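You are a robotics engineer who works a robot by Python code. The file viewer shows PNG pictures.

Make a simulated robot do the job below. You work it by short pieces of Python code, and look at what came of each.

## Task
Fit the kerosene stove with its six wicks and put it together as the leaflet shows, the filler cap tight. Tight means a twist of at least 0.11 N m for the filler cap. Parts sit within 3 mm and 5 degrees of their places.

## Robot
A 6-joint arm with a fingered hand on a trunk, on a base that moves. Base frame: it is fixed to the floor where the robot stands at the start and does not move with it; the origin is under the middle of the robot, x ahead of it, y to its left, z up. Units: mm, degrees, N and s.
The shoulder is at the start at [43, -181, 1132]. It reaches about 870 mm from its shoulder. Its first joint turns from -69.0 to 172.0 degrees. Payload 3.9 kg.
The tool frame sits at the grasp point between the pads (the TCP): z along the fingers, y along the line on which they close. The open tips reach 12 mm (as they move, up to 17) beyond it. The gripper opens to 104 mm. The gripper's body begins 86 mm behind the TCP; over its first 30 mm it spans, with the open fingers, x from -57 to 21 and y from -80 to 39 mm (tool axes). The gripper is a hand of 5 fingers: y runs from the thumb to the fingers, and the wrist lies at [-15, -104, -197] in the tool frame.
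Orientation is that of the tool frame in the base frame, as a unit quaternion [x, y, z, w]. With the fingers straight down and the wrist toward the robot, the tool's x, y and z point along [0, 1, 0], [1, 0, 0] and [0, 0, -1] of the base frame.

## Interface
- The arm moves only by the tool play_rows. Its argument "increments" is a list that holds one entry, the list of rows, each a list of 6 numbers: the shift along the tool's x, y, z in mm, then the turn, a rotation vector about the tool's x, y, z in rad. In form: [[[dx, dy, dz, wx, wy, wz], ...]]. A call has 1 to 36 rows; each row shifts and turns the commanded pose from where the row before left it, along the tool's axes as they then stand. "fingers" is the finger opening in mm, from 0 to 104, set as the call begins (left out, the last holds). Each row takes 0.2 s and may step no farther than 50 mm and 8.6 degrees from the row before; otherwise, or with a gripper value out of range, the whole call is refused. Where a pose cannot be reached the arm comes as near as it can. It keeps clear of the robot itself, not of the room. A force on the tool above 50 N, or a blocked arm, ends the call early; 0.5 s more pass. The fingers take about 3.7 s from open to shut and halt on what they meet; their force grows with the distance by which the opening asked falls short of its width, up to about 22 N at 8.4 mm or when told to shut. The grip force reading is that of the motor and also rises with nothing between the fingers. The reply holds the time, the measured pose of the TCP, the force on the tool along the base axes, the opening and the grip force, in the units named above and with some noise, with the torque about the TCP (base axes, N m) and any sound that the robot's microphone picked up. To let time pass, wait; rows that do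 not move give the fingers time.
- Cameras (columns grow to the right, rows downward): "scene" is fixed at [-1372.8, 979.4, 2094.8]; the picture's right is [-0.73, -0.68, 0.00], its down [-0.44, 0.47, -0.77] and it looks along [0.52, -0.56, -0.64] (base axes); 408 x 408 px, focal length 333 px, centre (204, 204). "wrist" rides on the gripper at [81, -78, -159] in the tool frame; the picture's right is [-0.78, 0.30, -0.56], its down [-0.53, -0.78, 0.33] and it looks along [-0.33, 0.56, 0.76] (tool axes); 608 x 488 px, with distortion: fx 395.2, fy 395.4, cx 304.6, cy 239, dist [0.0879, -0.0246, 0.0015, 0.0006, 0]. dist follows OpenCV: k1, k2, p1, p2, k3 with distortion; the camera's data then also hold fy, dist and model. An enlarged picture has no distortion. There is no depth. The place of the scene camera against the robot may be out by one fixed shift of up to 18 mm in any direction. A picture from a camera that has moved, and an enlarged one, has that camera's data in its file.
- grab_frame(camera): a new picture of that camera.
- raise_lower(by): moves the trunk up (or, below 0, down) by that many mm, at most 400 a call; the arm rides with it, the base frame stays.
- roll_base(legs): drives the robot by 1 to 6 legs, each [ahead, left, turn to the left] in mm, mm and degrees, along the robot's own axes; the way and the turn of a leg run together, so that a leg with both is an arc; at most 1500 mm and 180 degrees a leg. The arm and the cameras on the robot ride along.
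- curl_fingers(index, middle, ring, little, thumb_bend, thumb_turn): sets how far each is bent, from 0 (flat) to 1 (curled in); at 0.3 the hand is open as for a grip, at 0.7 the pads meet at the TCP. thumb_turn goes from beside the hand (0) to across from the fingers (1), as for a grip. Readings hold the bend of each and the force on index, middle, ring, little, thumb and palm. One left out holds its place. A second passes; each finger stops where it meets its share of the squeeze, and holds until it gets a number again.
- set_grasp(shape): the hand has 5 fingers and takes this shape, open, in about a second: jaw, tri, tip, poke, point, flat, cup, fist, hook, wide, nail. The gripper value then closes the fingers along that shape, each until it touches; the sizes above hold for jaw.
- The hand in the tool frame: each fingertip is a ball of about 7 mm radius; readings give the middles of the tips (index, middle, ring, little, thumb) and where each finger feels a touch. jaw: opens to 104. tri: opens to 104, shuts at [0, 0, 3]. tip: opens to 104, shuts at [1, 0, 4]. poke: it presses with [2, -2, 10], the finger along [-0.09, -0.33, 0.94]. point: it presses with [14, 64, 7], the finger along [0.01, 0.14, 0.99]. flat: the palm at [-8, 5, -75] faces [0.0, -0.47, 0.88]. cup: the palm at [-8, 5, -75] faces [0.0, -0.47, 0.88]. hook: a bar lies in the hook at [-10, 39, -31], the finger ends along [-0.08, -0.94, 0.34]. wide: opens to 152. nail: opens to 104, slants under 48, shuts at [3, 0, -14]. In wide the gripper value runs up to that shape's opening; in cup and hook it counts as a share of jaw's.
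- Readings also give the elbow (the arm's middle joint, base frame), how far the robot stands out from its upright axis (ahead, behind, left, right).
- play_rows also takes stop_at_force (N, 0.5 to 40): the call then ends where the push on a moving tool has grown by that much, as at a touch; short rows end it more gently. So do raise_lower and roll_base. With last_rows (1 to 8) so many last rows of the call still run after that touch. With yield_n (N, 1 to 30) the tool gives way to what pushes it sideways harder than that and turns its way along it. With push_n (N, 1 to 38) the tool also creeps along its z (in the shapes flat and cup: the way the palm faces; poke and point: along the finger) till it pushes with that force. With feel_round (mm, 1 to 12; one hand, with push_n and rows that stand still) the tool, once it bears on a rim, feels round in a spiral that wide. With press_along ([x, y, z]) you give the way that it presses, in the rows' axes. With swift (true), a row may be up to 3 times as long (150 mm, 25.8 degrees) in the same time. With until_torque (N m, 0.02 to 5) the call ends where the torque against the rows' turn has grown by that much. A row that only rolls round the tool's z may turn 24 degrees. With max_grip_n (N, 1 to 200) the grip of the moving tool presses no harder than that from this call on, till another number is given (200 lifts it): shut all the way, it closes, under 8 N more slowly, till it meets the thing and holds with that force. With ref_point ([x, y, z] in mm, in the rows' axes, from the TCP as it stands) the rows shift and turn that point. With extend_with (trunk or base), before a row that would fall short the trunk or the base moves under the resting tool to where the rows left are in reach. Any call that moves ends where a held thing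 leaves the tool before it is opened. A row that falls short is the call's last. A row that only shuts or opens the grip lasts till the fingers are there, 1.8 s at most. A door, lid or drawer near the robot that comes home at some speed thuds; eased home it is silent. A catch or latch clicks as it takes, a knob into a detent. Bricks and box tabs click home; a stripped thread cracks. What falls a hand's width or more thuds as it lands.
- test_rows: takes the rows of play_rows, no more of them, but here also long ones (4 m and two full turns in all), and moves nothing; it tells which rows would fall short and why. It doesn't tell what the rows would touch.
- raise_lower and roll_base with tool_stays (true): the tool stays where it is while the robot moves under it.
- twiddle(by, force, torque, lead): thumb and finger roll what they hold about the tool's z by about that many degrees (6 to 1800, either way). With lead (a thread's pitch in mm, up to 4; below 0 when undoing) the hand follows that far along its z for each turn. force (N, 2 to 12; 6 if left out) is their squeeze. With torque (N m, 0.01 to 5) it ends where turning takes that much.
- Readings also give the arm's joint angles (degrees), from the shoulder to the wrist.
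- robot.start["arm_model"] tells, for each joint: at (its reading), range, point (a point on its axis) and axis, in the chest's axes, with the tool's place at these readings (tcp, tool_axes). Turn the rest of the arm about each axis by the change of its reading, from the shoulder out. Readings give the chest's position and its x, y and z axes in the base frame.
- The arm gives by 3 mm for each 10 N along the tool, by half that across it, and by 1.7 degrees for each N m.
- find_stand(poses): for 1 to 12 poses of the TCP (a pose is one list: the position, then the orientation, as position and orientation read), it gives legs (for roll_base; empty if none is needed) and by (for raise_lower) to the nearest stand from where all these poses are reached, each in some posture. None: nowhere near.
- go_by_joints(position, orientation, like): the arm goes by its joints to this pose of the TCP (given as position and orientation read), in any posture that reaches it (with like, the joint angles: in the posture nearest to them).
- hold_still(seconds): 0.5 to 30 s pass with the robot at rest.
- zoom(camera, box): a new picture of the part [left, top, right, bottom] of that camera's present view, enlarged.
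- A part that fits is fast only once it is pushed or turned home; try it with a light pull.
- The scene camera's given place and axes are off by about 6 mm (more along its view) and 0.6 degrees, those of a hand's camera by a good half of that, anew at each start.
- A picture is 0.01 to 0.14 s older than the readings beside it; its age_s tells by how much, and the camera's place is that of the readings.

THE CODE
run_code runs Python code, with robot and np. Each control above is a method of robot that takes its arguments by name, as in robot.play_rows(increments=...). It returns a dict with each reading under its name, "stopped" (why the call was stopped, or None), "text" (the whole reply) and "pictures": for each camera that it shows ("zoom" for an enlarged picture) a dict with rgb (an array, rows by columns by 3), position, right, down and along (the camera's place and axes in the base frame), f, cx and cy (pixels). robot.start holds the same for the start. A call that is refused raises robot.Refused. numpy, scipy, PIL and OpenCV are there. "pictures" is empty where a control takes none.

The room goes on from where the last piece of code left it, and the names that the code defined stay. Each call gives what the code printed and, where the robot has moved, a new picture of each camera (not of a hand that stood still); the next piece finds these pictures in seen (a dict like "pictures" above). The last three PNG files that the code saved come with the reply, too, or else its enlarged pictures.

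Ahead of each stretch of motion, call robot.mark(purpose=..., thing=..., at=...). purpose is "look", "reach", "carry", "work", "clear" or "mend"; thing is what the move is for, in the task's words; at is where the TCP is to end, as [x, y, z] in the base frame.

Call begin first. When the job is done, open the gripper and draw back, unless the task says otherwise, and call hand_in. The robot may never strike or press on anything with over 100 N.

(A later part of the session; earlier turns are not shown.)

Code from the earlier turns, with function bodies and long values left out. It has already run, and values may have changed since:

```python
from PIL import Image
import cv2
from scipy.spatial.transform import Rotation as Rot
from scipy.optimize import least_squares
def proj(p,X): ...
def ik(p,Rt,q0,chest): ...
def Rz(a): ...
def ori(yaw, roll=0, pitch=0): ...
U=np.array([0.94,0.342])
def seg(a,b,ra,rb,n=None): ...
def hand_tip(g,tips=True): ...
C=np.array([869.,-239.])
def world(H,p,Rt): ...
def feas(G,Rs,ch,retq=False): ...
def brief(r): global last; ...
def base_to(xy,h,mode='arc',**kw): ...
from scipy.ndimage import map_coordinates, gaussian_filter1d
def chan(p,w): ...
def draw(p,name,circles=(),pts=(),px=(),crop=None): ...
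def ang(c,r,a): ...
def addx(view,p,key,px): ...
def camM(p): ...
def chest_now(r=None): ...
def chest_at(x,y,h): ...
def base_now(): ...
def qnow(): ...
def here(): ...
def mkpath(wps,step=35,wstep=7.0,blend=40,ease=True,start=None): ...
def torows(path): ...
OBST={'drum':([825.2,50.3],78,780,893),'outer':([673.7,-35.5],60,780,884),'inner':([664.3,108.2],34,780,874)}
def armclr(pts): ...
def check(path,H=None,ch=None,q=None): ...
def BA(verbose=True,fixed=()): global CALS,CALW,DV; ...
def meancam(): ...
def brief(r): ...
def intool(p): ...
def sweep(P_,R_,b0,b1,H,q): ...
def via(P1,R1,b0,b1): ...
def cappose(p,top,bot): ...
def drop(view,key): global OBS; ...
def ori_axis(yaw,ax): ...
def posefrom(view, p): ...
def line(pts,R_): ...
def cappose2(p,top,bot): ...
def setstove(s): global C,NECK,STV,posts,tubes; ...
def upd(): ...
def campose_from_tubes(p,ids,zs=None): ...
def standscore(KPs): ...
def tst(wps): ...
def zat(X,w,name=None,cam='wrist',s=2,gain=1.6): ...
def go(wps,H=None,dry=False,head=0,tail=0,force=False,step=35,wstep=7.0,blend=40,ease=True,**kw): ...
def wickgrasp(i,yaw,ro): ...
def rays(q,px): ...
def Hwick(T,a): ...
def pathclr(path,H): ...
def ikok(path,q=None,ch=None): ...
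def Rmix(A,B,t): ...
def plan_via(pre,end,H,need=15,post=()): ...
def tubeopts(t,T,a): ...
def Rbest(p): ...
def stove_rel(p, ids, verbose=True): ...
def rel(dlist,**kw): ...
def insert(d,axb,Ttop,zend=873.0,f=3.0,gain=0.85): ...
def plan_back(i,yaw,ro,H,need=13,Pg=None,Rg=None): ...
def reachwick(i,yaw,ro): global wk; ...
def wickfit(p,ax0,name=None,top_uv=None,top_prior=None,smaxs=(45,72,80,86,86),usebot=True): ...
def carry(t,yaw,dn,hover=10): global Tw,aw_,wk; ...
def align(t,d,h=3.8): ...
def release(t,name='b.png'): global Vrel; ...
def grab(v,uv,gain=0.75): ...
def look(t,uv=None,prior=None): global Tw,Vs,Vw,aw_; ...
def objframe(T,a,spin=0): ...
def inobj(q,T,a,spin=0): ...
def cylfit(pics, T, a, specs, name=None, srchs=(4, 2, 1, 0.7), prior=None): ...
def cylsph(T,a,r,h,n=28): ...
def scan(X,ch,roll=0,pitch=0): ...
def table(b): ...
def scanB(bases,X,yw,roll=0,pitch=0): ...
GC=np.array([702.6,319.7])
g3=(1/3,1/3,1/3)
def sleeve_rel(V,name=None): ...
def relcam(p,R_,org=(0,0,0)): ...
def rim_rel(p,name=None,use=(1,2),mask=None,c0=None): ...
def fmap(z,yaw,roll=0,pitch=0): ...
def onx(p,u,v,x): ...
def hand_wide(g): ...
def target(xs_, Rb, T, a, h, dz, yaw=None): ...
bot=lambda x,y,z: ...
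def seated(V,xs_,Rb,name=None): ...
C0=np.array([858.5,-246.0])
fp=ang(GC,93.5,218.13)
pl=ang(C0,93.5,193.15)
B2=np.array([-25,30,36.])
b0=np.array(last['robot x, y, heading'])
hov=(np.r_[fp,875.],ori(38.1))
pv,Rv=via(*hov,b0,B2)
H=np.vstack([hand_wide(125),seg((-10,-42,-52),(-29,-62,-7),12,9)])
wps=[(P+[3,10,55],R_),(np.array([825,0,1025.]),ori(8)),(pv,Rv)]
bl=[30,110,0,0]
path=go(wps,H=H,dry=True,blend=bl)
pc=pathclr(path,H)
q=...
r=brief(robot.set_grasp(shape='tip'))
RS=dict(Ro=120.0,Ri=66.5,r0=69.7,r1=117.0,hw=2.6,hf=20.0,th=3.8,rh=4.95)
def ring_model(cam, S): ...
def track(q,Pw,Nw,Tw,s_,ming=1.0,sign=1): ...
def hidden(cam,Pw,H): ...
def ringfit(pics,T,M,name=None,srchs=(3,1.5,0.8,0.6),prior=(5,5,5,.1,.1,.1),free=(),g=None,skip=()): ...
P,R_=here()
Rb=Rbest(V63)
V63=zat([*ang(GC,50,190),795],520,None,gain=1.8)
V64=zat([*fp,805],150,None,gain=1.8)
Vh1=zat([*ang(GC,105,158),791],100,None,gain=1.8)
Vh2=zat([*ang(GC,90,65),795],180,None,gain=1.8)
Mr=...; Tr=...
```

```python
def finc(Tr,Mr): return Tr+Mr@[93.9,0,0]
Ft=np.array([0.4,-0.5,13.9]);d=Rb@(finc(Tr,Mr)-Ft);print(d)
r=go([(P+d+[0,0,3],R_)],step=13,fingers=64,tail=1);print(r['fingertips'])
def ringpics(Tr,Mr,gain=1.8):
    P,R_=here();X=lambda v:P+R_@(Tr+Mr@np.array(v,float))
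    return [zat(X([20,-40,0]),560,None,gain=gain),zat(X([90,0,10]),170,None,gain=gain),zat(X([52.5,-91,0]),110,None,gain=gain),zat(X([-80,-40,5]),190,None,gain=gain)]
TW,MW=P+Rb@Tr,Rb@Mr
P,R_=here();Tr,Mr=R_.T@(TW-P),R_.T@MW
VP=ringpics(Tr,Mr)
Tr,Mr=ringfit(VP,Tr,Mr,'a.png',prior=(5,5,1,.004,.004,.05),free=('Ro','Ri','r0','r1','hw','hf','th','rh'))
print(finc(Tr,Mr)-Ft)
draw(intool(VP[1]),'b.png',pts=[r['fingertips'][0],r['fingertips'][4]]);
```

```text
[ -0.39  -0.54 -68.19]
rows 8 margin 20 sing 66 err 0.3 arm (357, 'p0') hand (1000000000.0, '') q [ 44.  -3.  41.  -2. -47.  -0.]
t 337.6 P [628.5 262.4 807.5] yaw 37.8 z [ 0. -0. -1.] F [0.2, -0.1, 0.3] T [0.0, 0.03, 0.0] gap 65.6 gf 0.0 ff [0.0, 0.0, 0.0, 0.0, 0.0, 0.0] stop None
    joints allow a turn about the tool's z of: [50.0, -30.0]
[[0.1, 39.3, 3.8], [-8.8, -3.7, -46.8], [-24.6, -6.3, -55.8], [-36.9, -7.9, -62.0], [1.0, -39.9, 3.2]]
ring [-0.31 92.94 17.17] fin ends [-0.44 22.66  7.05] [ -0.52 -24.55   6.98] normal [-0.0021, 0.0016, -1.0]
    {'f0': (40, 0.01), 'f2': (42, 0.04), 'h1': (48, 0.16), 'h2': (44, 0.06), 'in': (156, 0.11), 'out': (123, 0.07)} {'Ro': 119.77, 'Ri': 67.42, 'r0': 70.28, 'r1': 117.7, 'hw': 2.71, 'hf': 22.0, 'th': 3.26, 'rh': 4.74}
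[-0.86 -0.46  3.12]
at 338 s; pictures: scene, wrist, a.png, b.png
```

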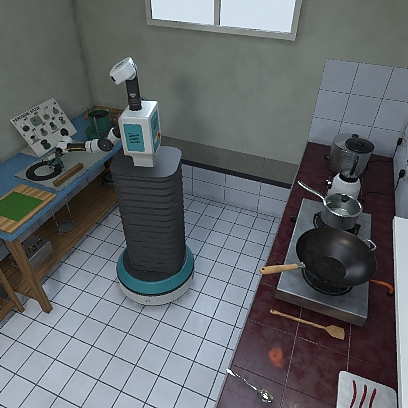

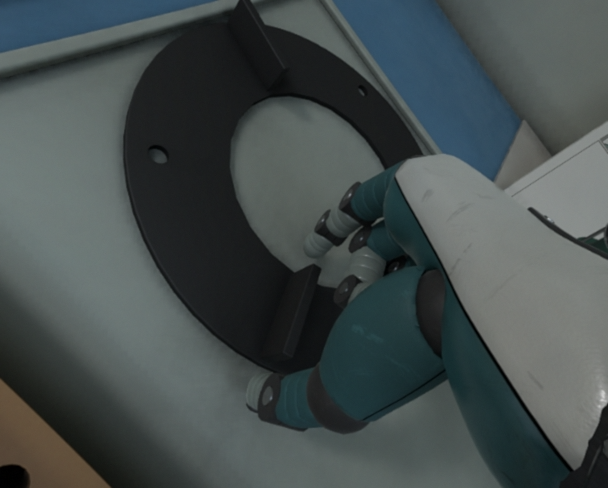

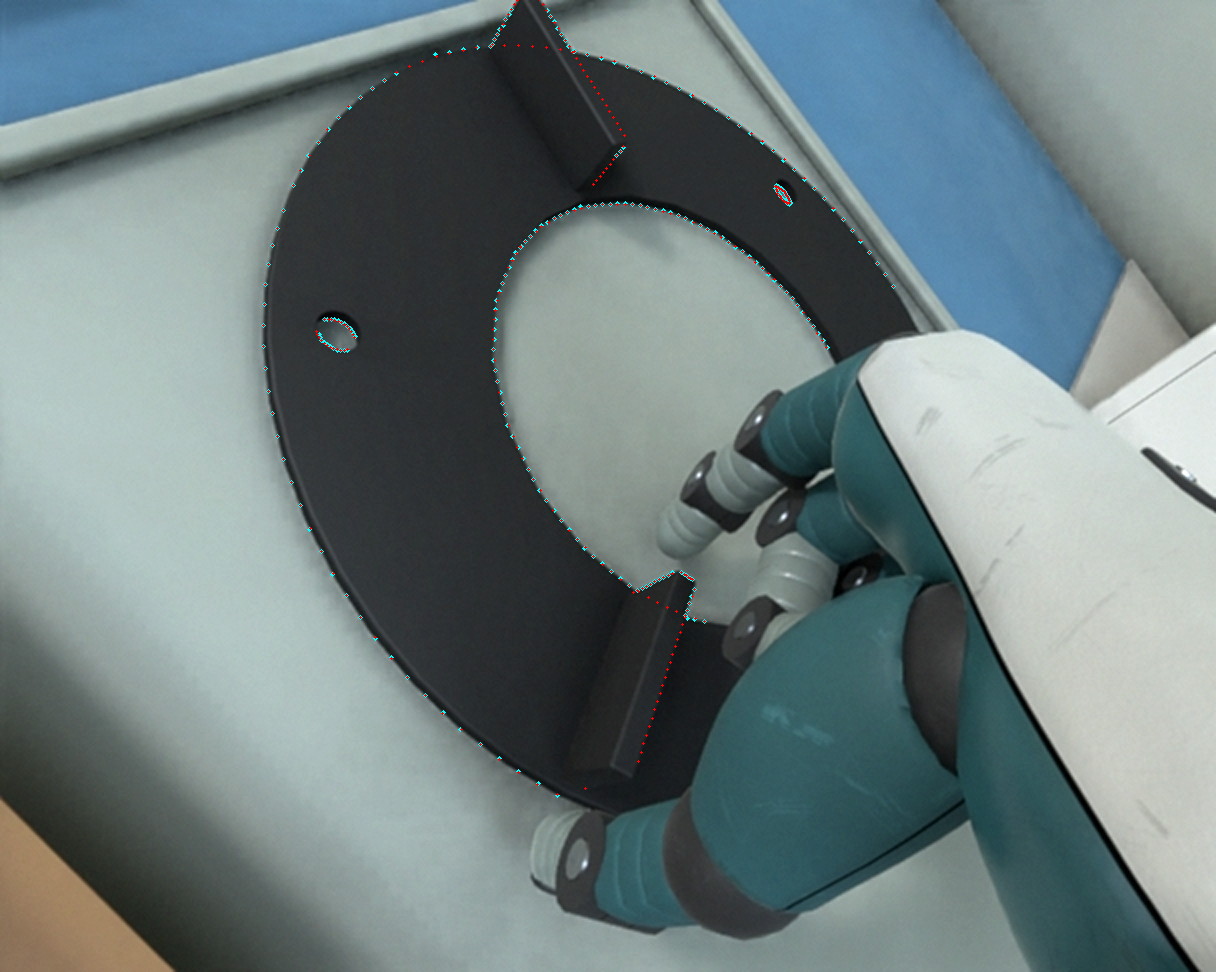

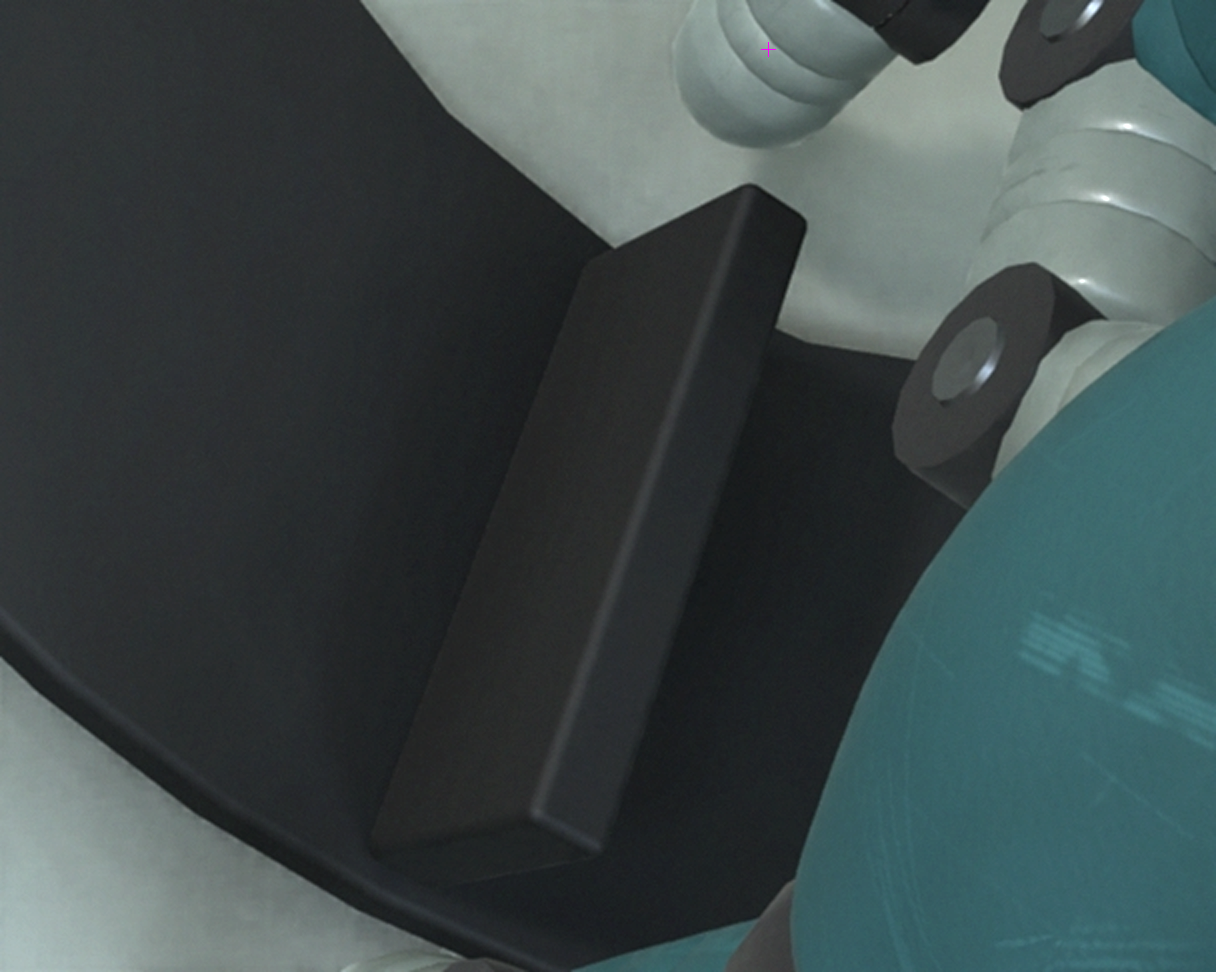

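```python
Ft=np.array([0.3,-0.5,14.3]);e=finc(Tr,Mr)-Ft;P,R_=here()
r=rel([R_@e*[.8,.8,.9],[0,0,0]],fingers=56)
VP=ringpics(Tr-e,Mr);Tr,Mr=ringfit(VP,Tr-e,Mr,None,prior=(5,5,3,.004,.004,.02))
e=finc(Tr,Mr)-Ft;print('left',e,r['fingertips'][0],r['fingertips'][4])
assert abs(e[0])<0.9 and abs(e[2])<2.2
r=brief(robot.play_rows(increments=[[[0.]*6]*3],fingers=0,max_grip_n=200));print(r['fingertips'][0],r['fingertips'][4])
VP=ringpics(Tr,Mr);Tr,Mr=ringfit(VP,Tr,Mr,'a.png',prior=(5,5,3,.02,.02,.02))
Image.fromarray(VP[1]['rgb']).save('b.png')
```

```text
t 338.4 P [629.8 261.8 805.9] yaw 37.8 z [ 0. -0. -1.] F [-0.7, -0.3, -1.1] T [-0.01, -0.01, 0.01] gap 51.5 gf 0.1 ff [0.0, 0.1, 0.0, 0.0, 0.0, 0.0] stop None
    joints allow a turn about the tool's z of: [50.0, -30.0]
ring [ 0.76 93.27 13.98] fin ends [ 0.62 23.    3.9 ] [  0.54 -24.42   3.84] normal [-0.0021, 0.0012, -1.0]
    {'f0': (38, 0.02), 'f2': (34, 0.04), 'h1': (47, 0.13), 'h2': (46, 0.07), 'in': (156, 0.11), 'out': (120, 0.07)} {}
left [ 0.3  -0.13 -0.43] [-0.2, 33.7, 3.5] [-0.3, -33.8, 3.3]
t 340.2 P [629.4 262.1 805.8] yaw 37.9 z [-0. -0. -1.] F [-0.3, 0.1, 1.0] T [-0.02, 0.04, -0.01] gap 39.9 gf 22.1 ff [19.9, 0.0, 0.0, 0.0, 19.7, 0.0] stop None
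    mean force: [0.07, 0.32, 0.05]
    touch: [[-1.2, 23.5, 2.7], -, -, -, [-0.8, -25.4, 3.2]]
    joints allow a turn about the tool's z of: [50.0, -30.0]
[-0.6, 27.2, 2.5] [-1.9, -29.9, 3.1]
ring [-0.27 93.03 13.8 ] fin ends [-0.32 22.75  3.76] [ -0.35 -24.67   3.74] normal [-0.0017, 0.0006, -1.0]
    {'f0': (16, 0.06), 'f2': (34, 0.05), 'h1': (48, 0.14), 'h2': (45, 0.05), 'in': (150, 0.12), 'out': (122, 0.07)} {}
at 340 s; pictures: scene, wrist, a.png, b.png
```

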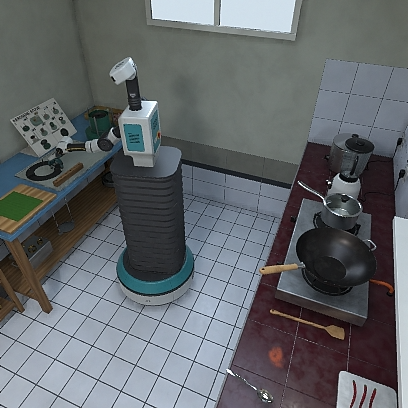

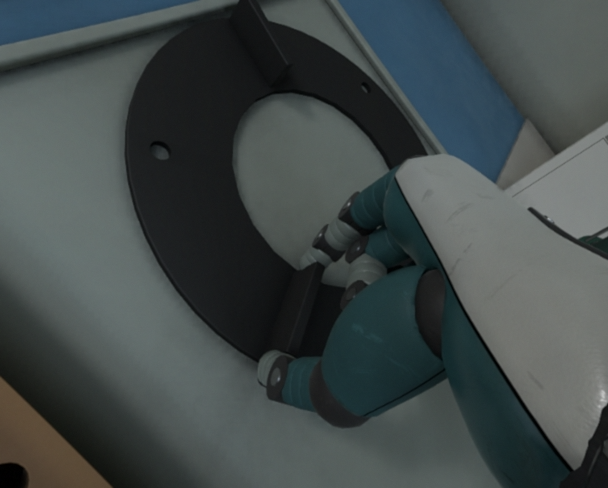

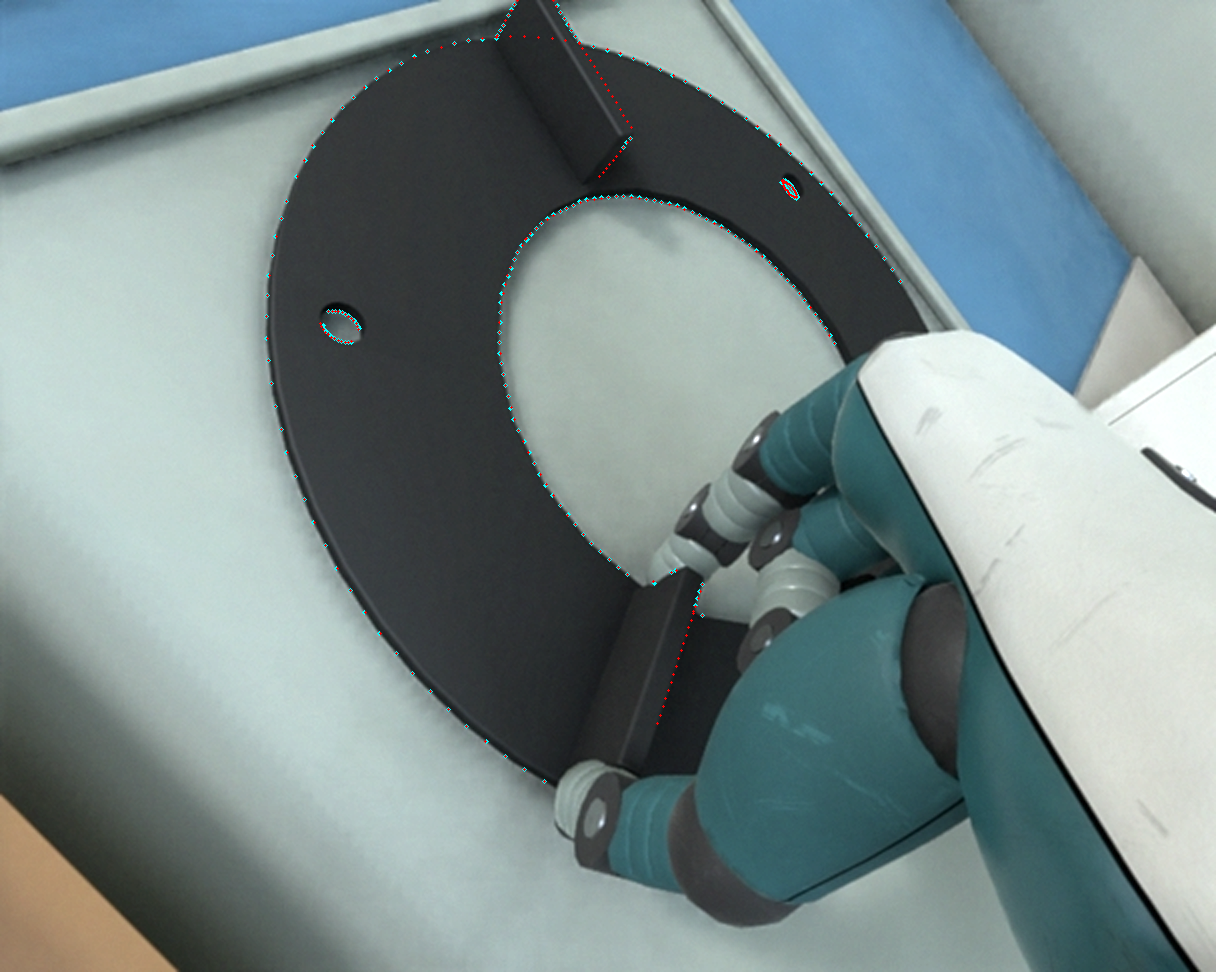

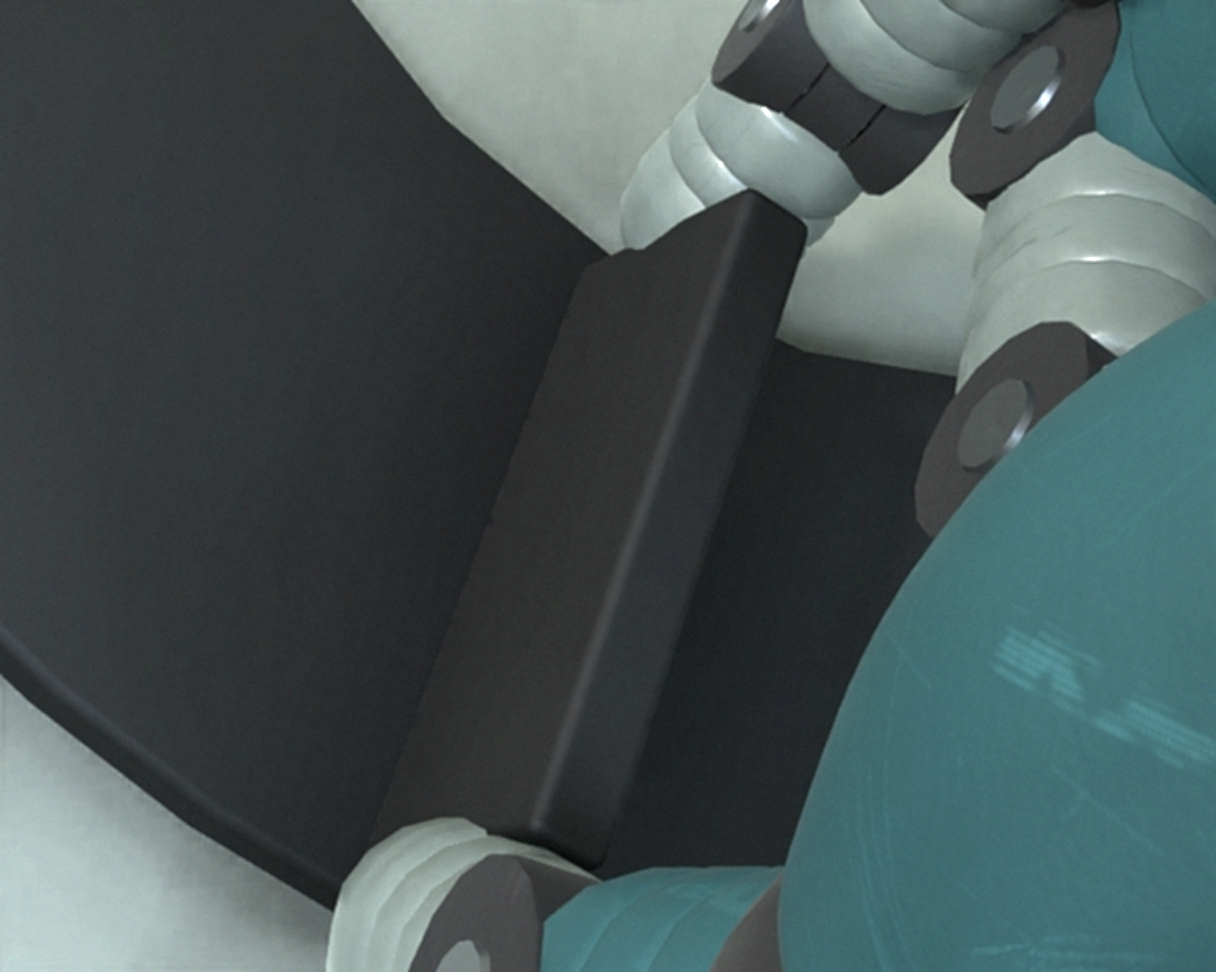

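```python
robot.mark(purpose='carry',thing='pan ring',at=[float(pl[0]),float(pl[1]),986.0])
r=rel([[0,0,2],[0,0,4],[0,0,6],[0,0,7],[0,0,6],[0,0,4],[0,0,1],[0,0,0],[0,0,0]]);print(r['fingertips'][0],r['fingertips'][4])
def ringsearch(V,Tr,Mr,pr=(-16,3),rr=(-8,8)):
    q=intool(V);im=cv2.GaussianBlur(chan(q,g3).astype(np.float32),(0,0),1.5);H=hand_tip(last['finger_gap']);H=H[H[:,0]<40];piv=np.array([0,-1,3.]);best=(-1e9,)
    Pn,N,_,tag=ring_model(Mr.T@(q['position']-Tr),RS);m=np.isin(tag,['in','out'])&~hidden(q['position'],Pn@Mr.T+Tr,H);Pn=Pn[m];N=N[m]
    for a in np.arange(*pr,0.5):
        for b in np.arange(*rr,0.5):
            for c in(-1.5,-.75,0,.75,1.5):
                D=Rot.from_rotvec(np.radians([-a,b,c])).as_matrix();T=piv+D@(Tr-piv);M=D@Mr;v=[]
                for s in(1.2,-1.2):
                    u=proj(q,(Pn+s*N)@M.T+T);v.append(map_coordinates(im,[u[:,1],u[:,0]],order=1,mode='nearest'))
                sc=np.minimum(v[0]-v[1],40).mean()
                if sc>best[0]:best=(sc,a,b,c,T,M)
    print('search',np.round(best[:4],1));return best[4:]
VP=ringpics(Tr,Mr);T1,M1=ringsearch(VP[0],Tr,Mr);T1,M1=ringfit(VP,T1,M1,'a.png',prior=(5,5,5,.05,.05,.05))
Image.fromarray(VP[1]['rgb']).save('b.png')
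S9=zat([*GC,820],55,'c.png',cam='scene')
```

```text
t 342.1 P [628.9 261.1 835. ] yaw 37.9 z [-0.  0. -1.] F [-0.7, 0.0, -3.5] T [-0.19, 0.25, 0.04] gap 40.0 gf 22.1 ff [21.2, 0.1, 0.0, 0.0, 20.7, 0.0] stop None
    mean force: [-0.12, 0.41, -3.1]
    touch: [[-1.1, 23.4, 3.3], -, -, -, [-1.2, -25.2, 2.5]]
    joints allow a turn about the tool's z of: [60.0, -40.0]
[-1.2, 26.5, 4.5] [-1.9, -29.9, 3.1]
search [20.1 -8.  -2.   0. ]
ring [-1.7  90.7  27.94] fin ends [-0.71 22.17  9.42] [ -0.2  -24.89   3.61] normal [0.0241, 0.1226, -0.9922]
    {'f0': (21, 0.07), 'f2': (54, 0.05), 'h1': (9, 0.47), 'h2': (52, 0.04), 'in': (110, 0.18), 'out': (114, 0.08)} {}
at 342 s; pictures: scene, wrist, a.png, b.png, c.png
```

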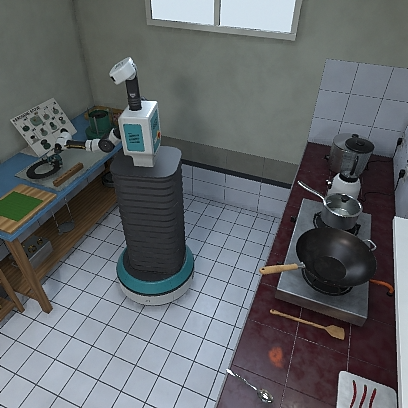

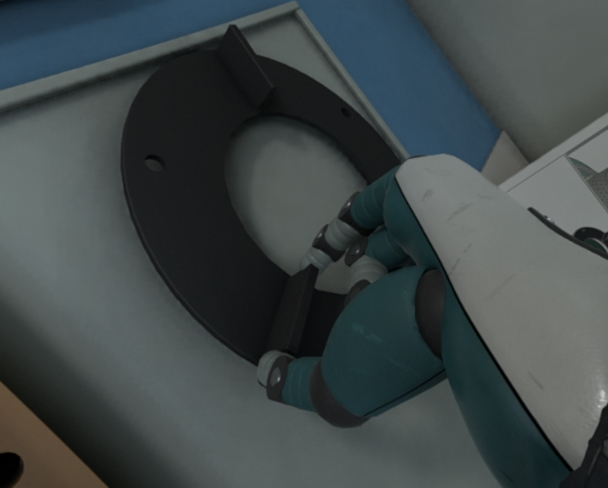

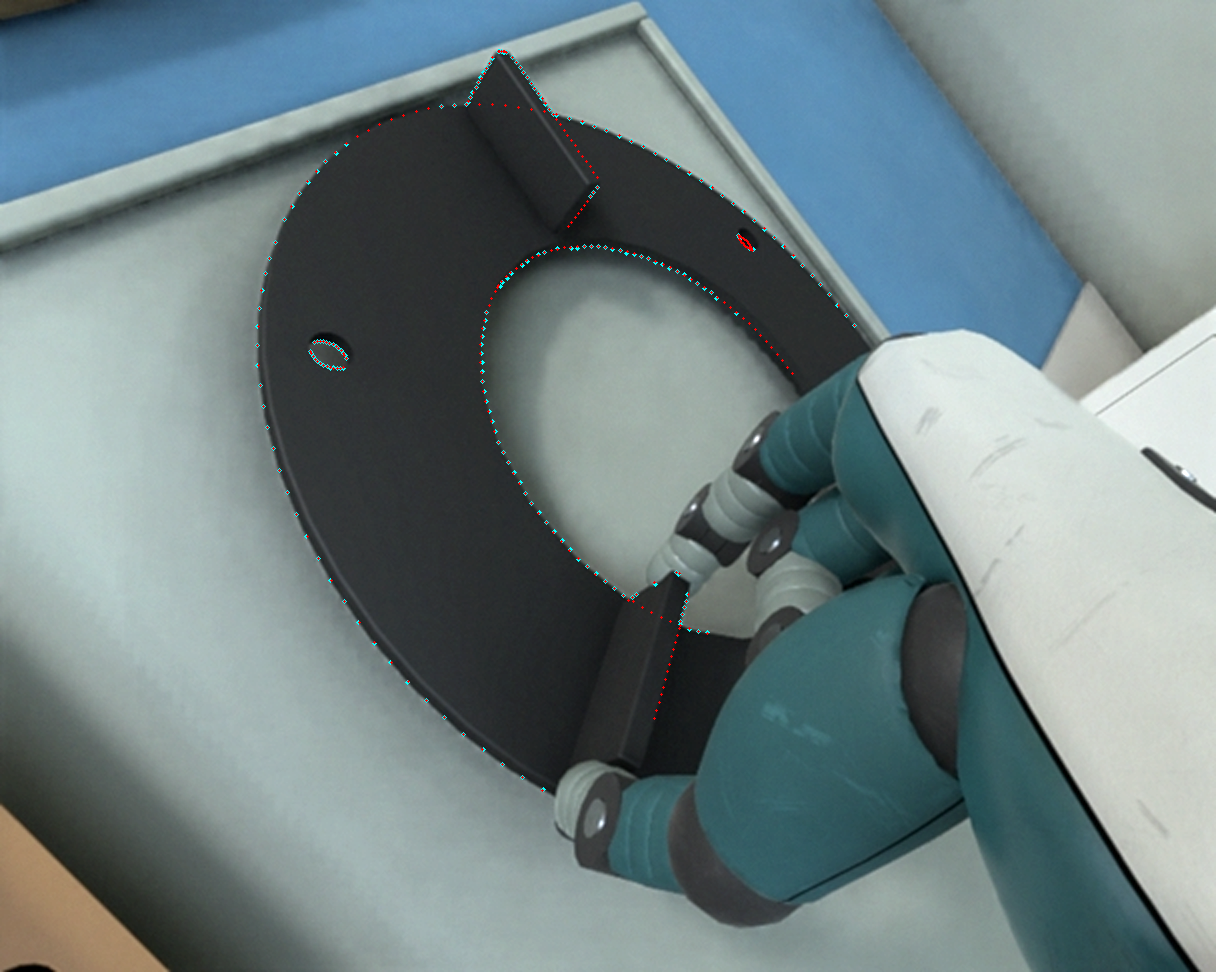

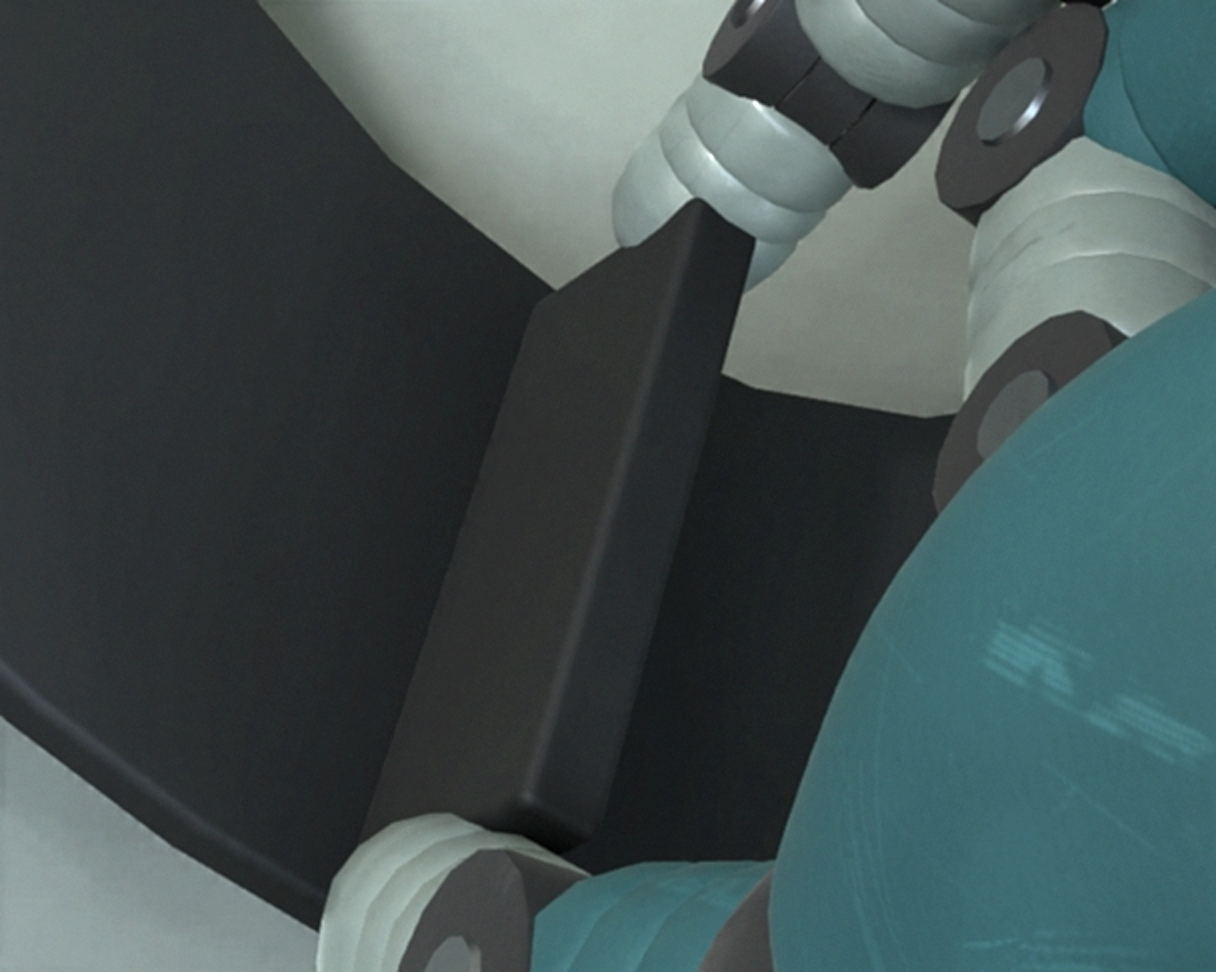

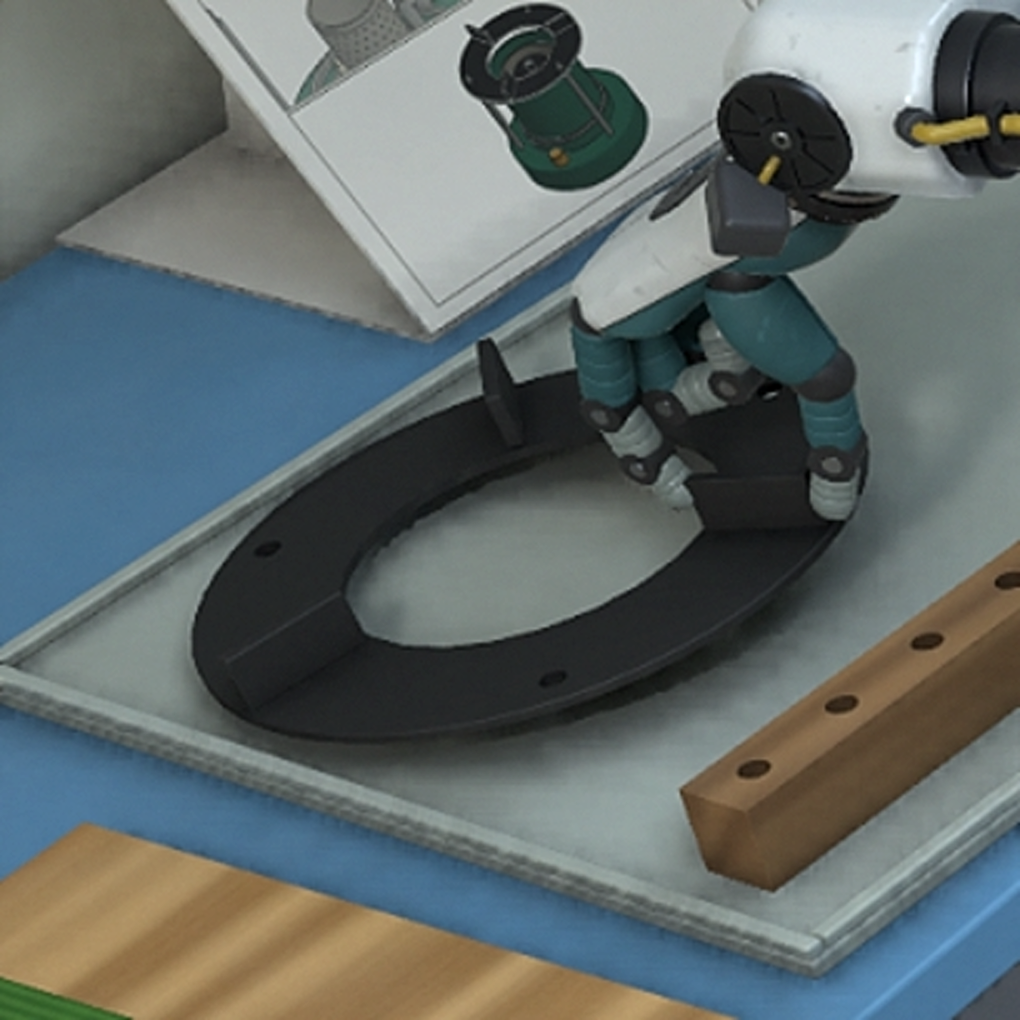

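```python
Tr0,Mr0=Tr,Mr;Tr,Mr=T1,M1
r=rel([[0,0,2],[0,0,4],[0,0,2],[0,0,0],[0,0,0],[0,0,0]]);print(r['fingertips'][0],r['fingertips'][4])
VP=ringpics(Tr,Mr);T1,M1=ringsearch(VP[0],Tr,Mr,pr=(-5,2),rr=(-3,3));T1,M1=ringfit(VP,T1,M1,'a.png',prior=(5,5,5,.05,.05,.05))
Image.fromarray(VP[1]['rgb']).save('b.png')
P,R_=here();print('far edge underside z',(P+Rbest(VP[0])@(T1+M1@[-120,0,-3.8]))[2])
S9=zat(P,18,'c.png',cam='scene')
```

```text
t 343.4 P [628.3 260.4 843.9] yaw 37.9 z [-0.  0. -1.] F [0.3, 0.9, -3.1] T [-0.18, 0.25, 0.01] gap 40.0 gf 22.4 ff [21.2, 0.0, 0.0, 0.0, 20.8, 0.0] stop None
    mean force: [0.14, 0.12, -3.05]
    touch: [[-1.3, 23.0, 3.4], -, -, -, [-1.5, -24.7, 3.6]]
    joints allow a turn about the tool's z of: [60.0, -40.0]
[-1.2, 26.5, 4.5] [-1.9, -29.9, 3.1]
search [20.4 -0.5  0.5  0. ]
ring [-1.79 90.57 28.51] fin ends [-0.74 22.14  9.66] [ -0.23 -24.89   3.63] normal [0.029, 0.1274, -0.9914]
    {'f0': (19, 0.05), 'f2': (59, 0.05), 'h1': (26, 0.17), 'h2': (48, 0.04), 'in': (94, 0.17), 'out': (110, 0.07)} {}
far edge underside z 796.0222685204844
at 343 s; pictures: scene, wrist, a.png, b.png, c.png
```

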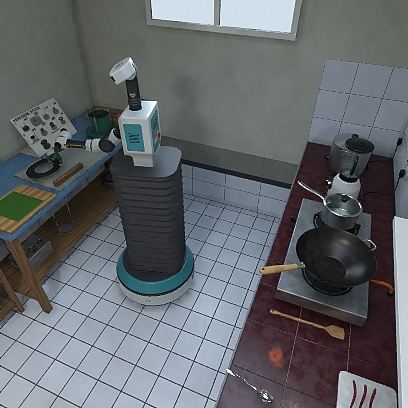

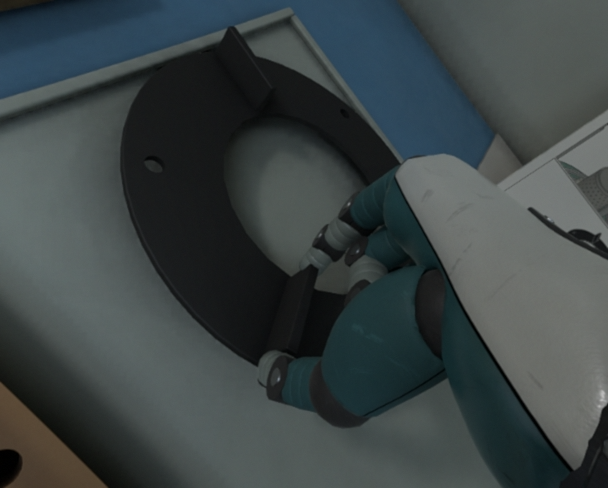

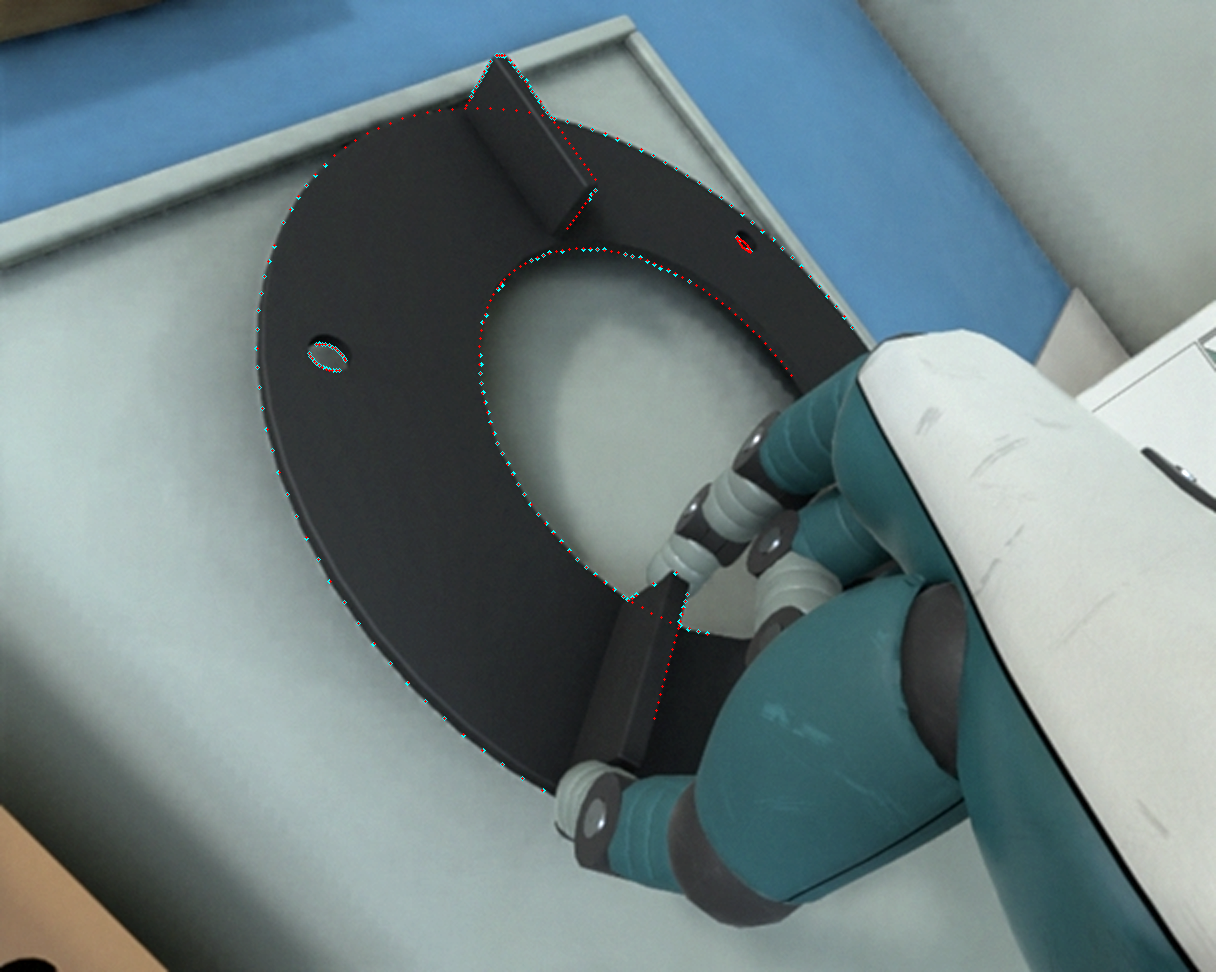

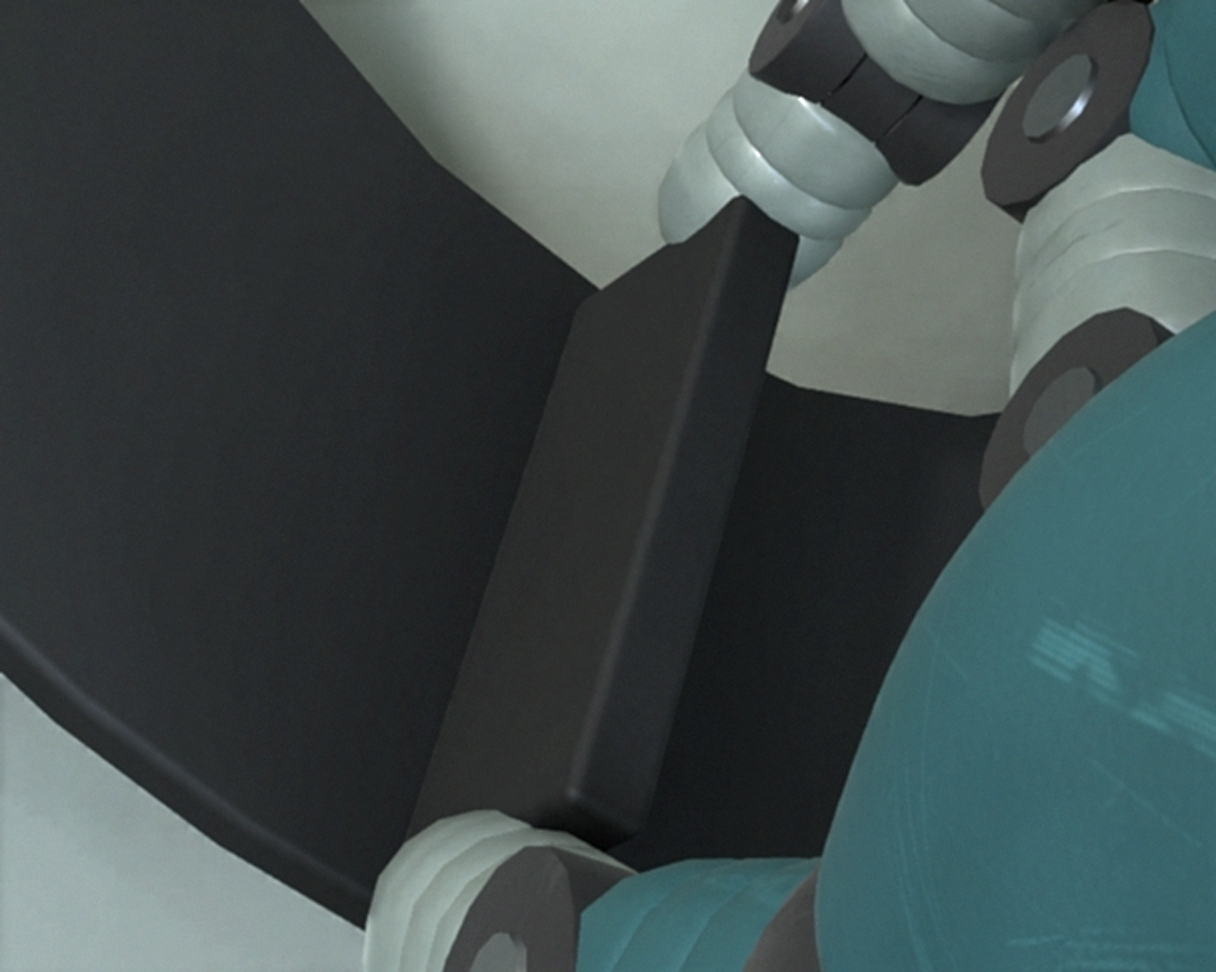

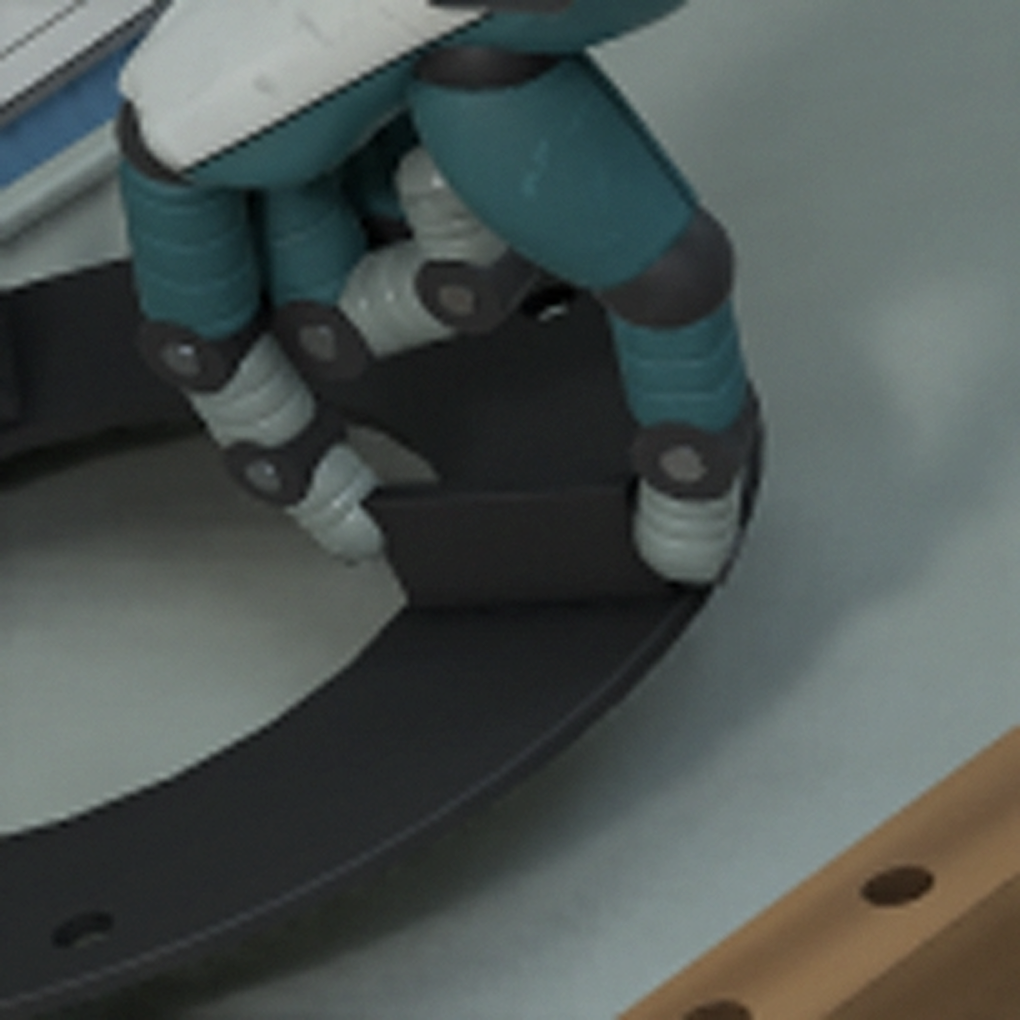

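```python
Tr,Mr=T1,M1
def ringpose(c,angle,Tr,Mr):
    R2=Rz(angle)@Mr.T;return np.array(c,float)-R2@Tr,R2
def ringsph(Tr,Mr): return np.array([[*(Tr+Mr@[*ang(np.zeros(2),r_,a),-2]),3] for r_ in(69,81,93,105,117) for a in range(0,360,5)])
P,R_=here()
for extra in(0,3):
    D=Rot.from_rotvec(np.radians([extra,0,0])).as_matrix();T2,M2=D@Tr,D@Mr;print(M2[:,2])
    H=np.vstack([hand_tip(47),ringsph(T2,M2)])
    wps=[ringpose([712,295,862],216,T2,M2),ringpose([770,130,895],207,T2,M2),ringpose([815,10,1020],200,T2,M2),ringpose([856,-235,1022],193.15,T2,M2),ringpose([*C0,1003],193.15,T2,M2),ringpose([*C0,973],193.15,T2,M2)]
    path=mkpath(wps,step=22,blend=30);print(pathclr(path,H).round(),ikok(path),'max u',max((world(H,p,R2)[:,:2]@U).max() for p,R2 in path).round())
```

```text
[ 0.03  0.13 -0.99]
[365. 361. 354. 337. 315. 292. 270. 247. 224. 202. 180. 161. 145. 130. 114.  99.  84.  71.  57.  43.  31.  29.  29.  29.  29.  30.  30.  30.  29.  23.   3.
  -9.  -9.] 11.394976052133224 max u 887.0
[ 0.03  0.18 -0.98]
[365. 361. 353. 337. 315. 292. 270. 247. 224. 202. 180. 161. 145. 130. 114.  99.  84.  71.  57.  43.  31.  29.  29.  29.  29.  30.  30.  30.  29.  23.   3.
  -9.  -9.] 10.868126657572938 max u 887.0
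at 343 s; pictures: none, as the robot has not moved
```

```python
H=np.vstack([hand_tip(47),ringsph(Tr,Mr)])
wps=[ringpose([712,295,848],216,Tr,Mr),ringpose([772,110,862],206,Tr,Mr)]
r=go(wps,H=H,step=24,wstep=3.5,blend=30,tail=1);print(r['fingertips'][0],r['fingertips'][4])
VP=ringpics(Tr,Mr);T1,M1=ringsearch(VP[0],Tr,Mr,pr=(-5,2),rr=(-3,3));T1,M1=ringfit(VP,T1,M1,'a.png',prior=(5,5,5,.05,.05,.05))
Image.fromarray(VP[1]['rgb']).save('b.png')
```

```text
rows 12 margin 20 sing 89 err 0.3 arm (206, 'p0') hand (153.0, 'posts') q [ 27.  19.  76.  16. -59.   5.]
t 346.2 P [687.   68.2 879.4] yaw 26.6 z [ 0.1   0.08 -0.99] F [0.2, 0.0, -2.9] T [-0.14, 0.25, 0.02] gap 39.6 gf 21.6 ff [21.7, 0.1, 0.0, 0.1, 21.6, 0.0] stop None
    touch: [[-1.1, 24.0, 2.8], -, -, -, [-1.2, -24.6, 3.7]]
    joints allow a turn about the tool's z of: [100.0, -70.0]
[-1.2, 26.5, 4.5] [-1.9, -29.9, 3.1]
search [35.9 -1.  -2.  -1.5]
ring [-1.61 90.25 30.25] fin ends [-1.01 22.08 10.45] [ -0.99 -24.86   3.76] normal [0.0558, 0.1409, -0.9884]
    {'f0': (15, 0.05), 'f2': (66, 0.05), 'h1': (39, 0.22), 'h2': (52, 0.06), 'in': (160, 0.12), 'out': (122, 0.09)} {}
at 346 s; pictures: scene, wrist, a.png, b.png
```

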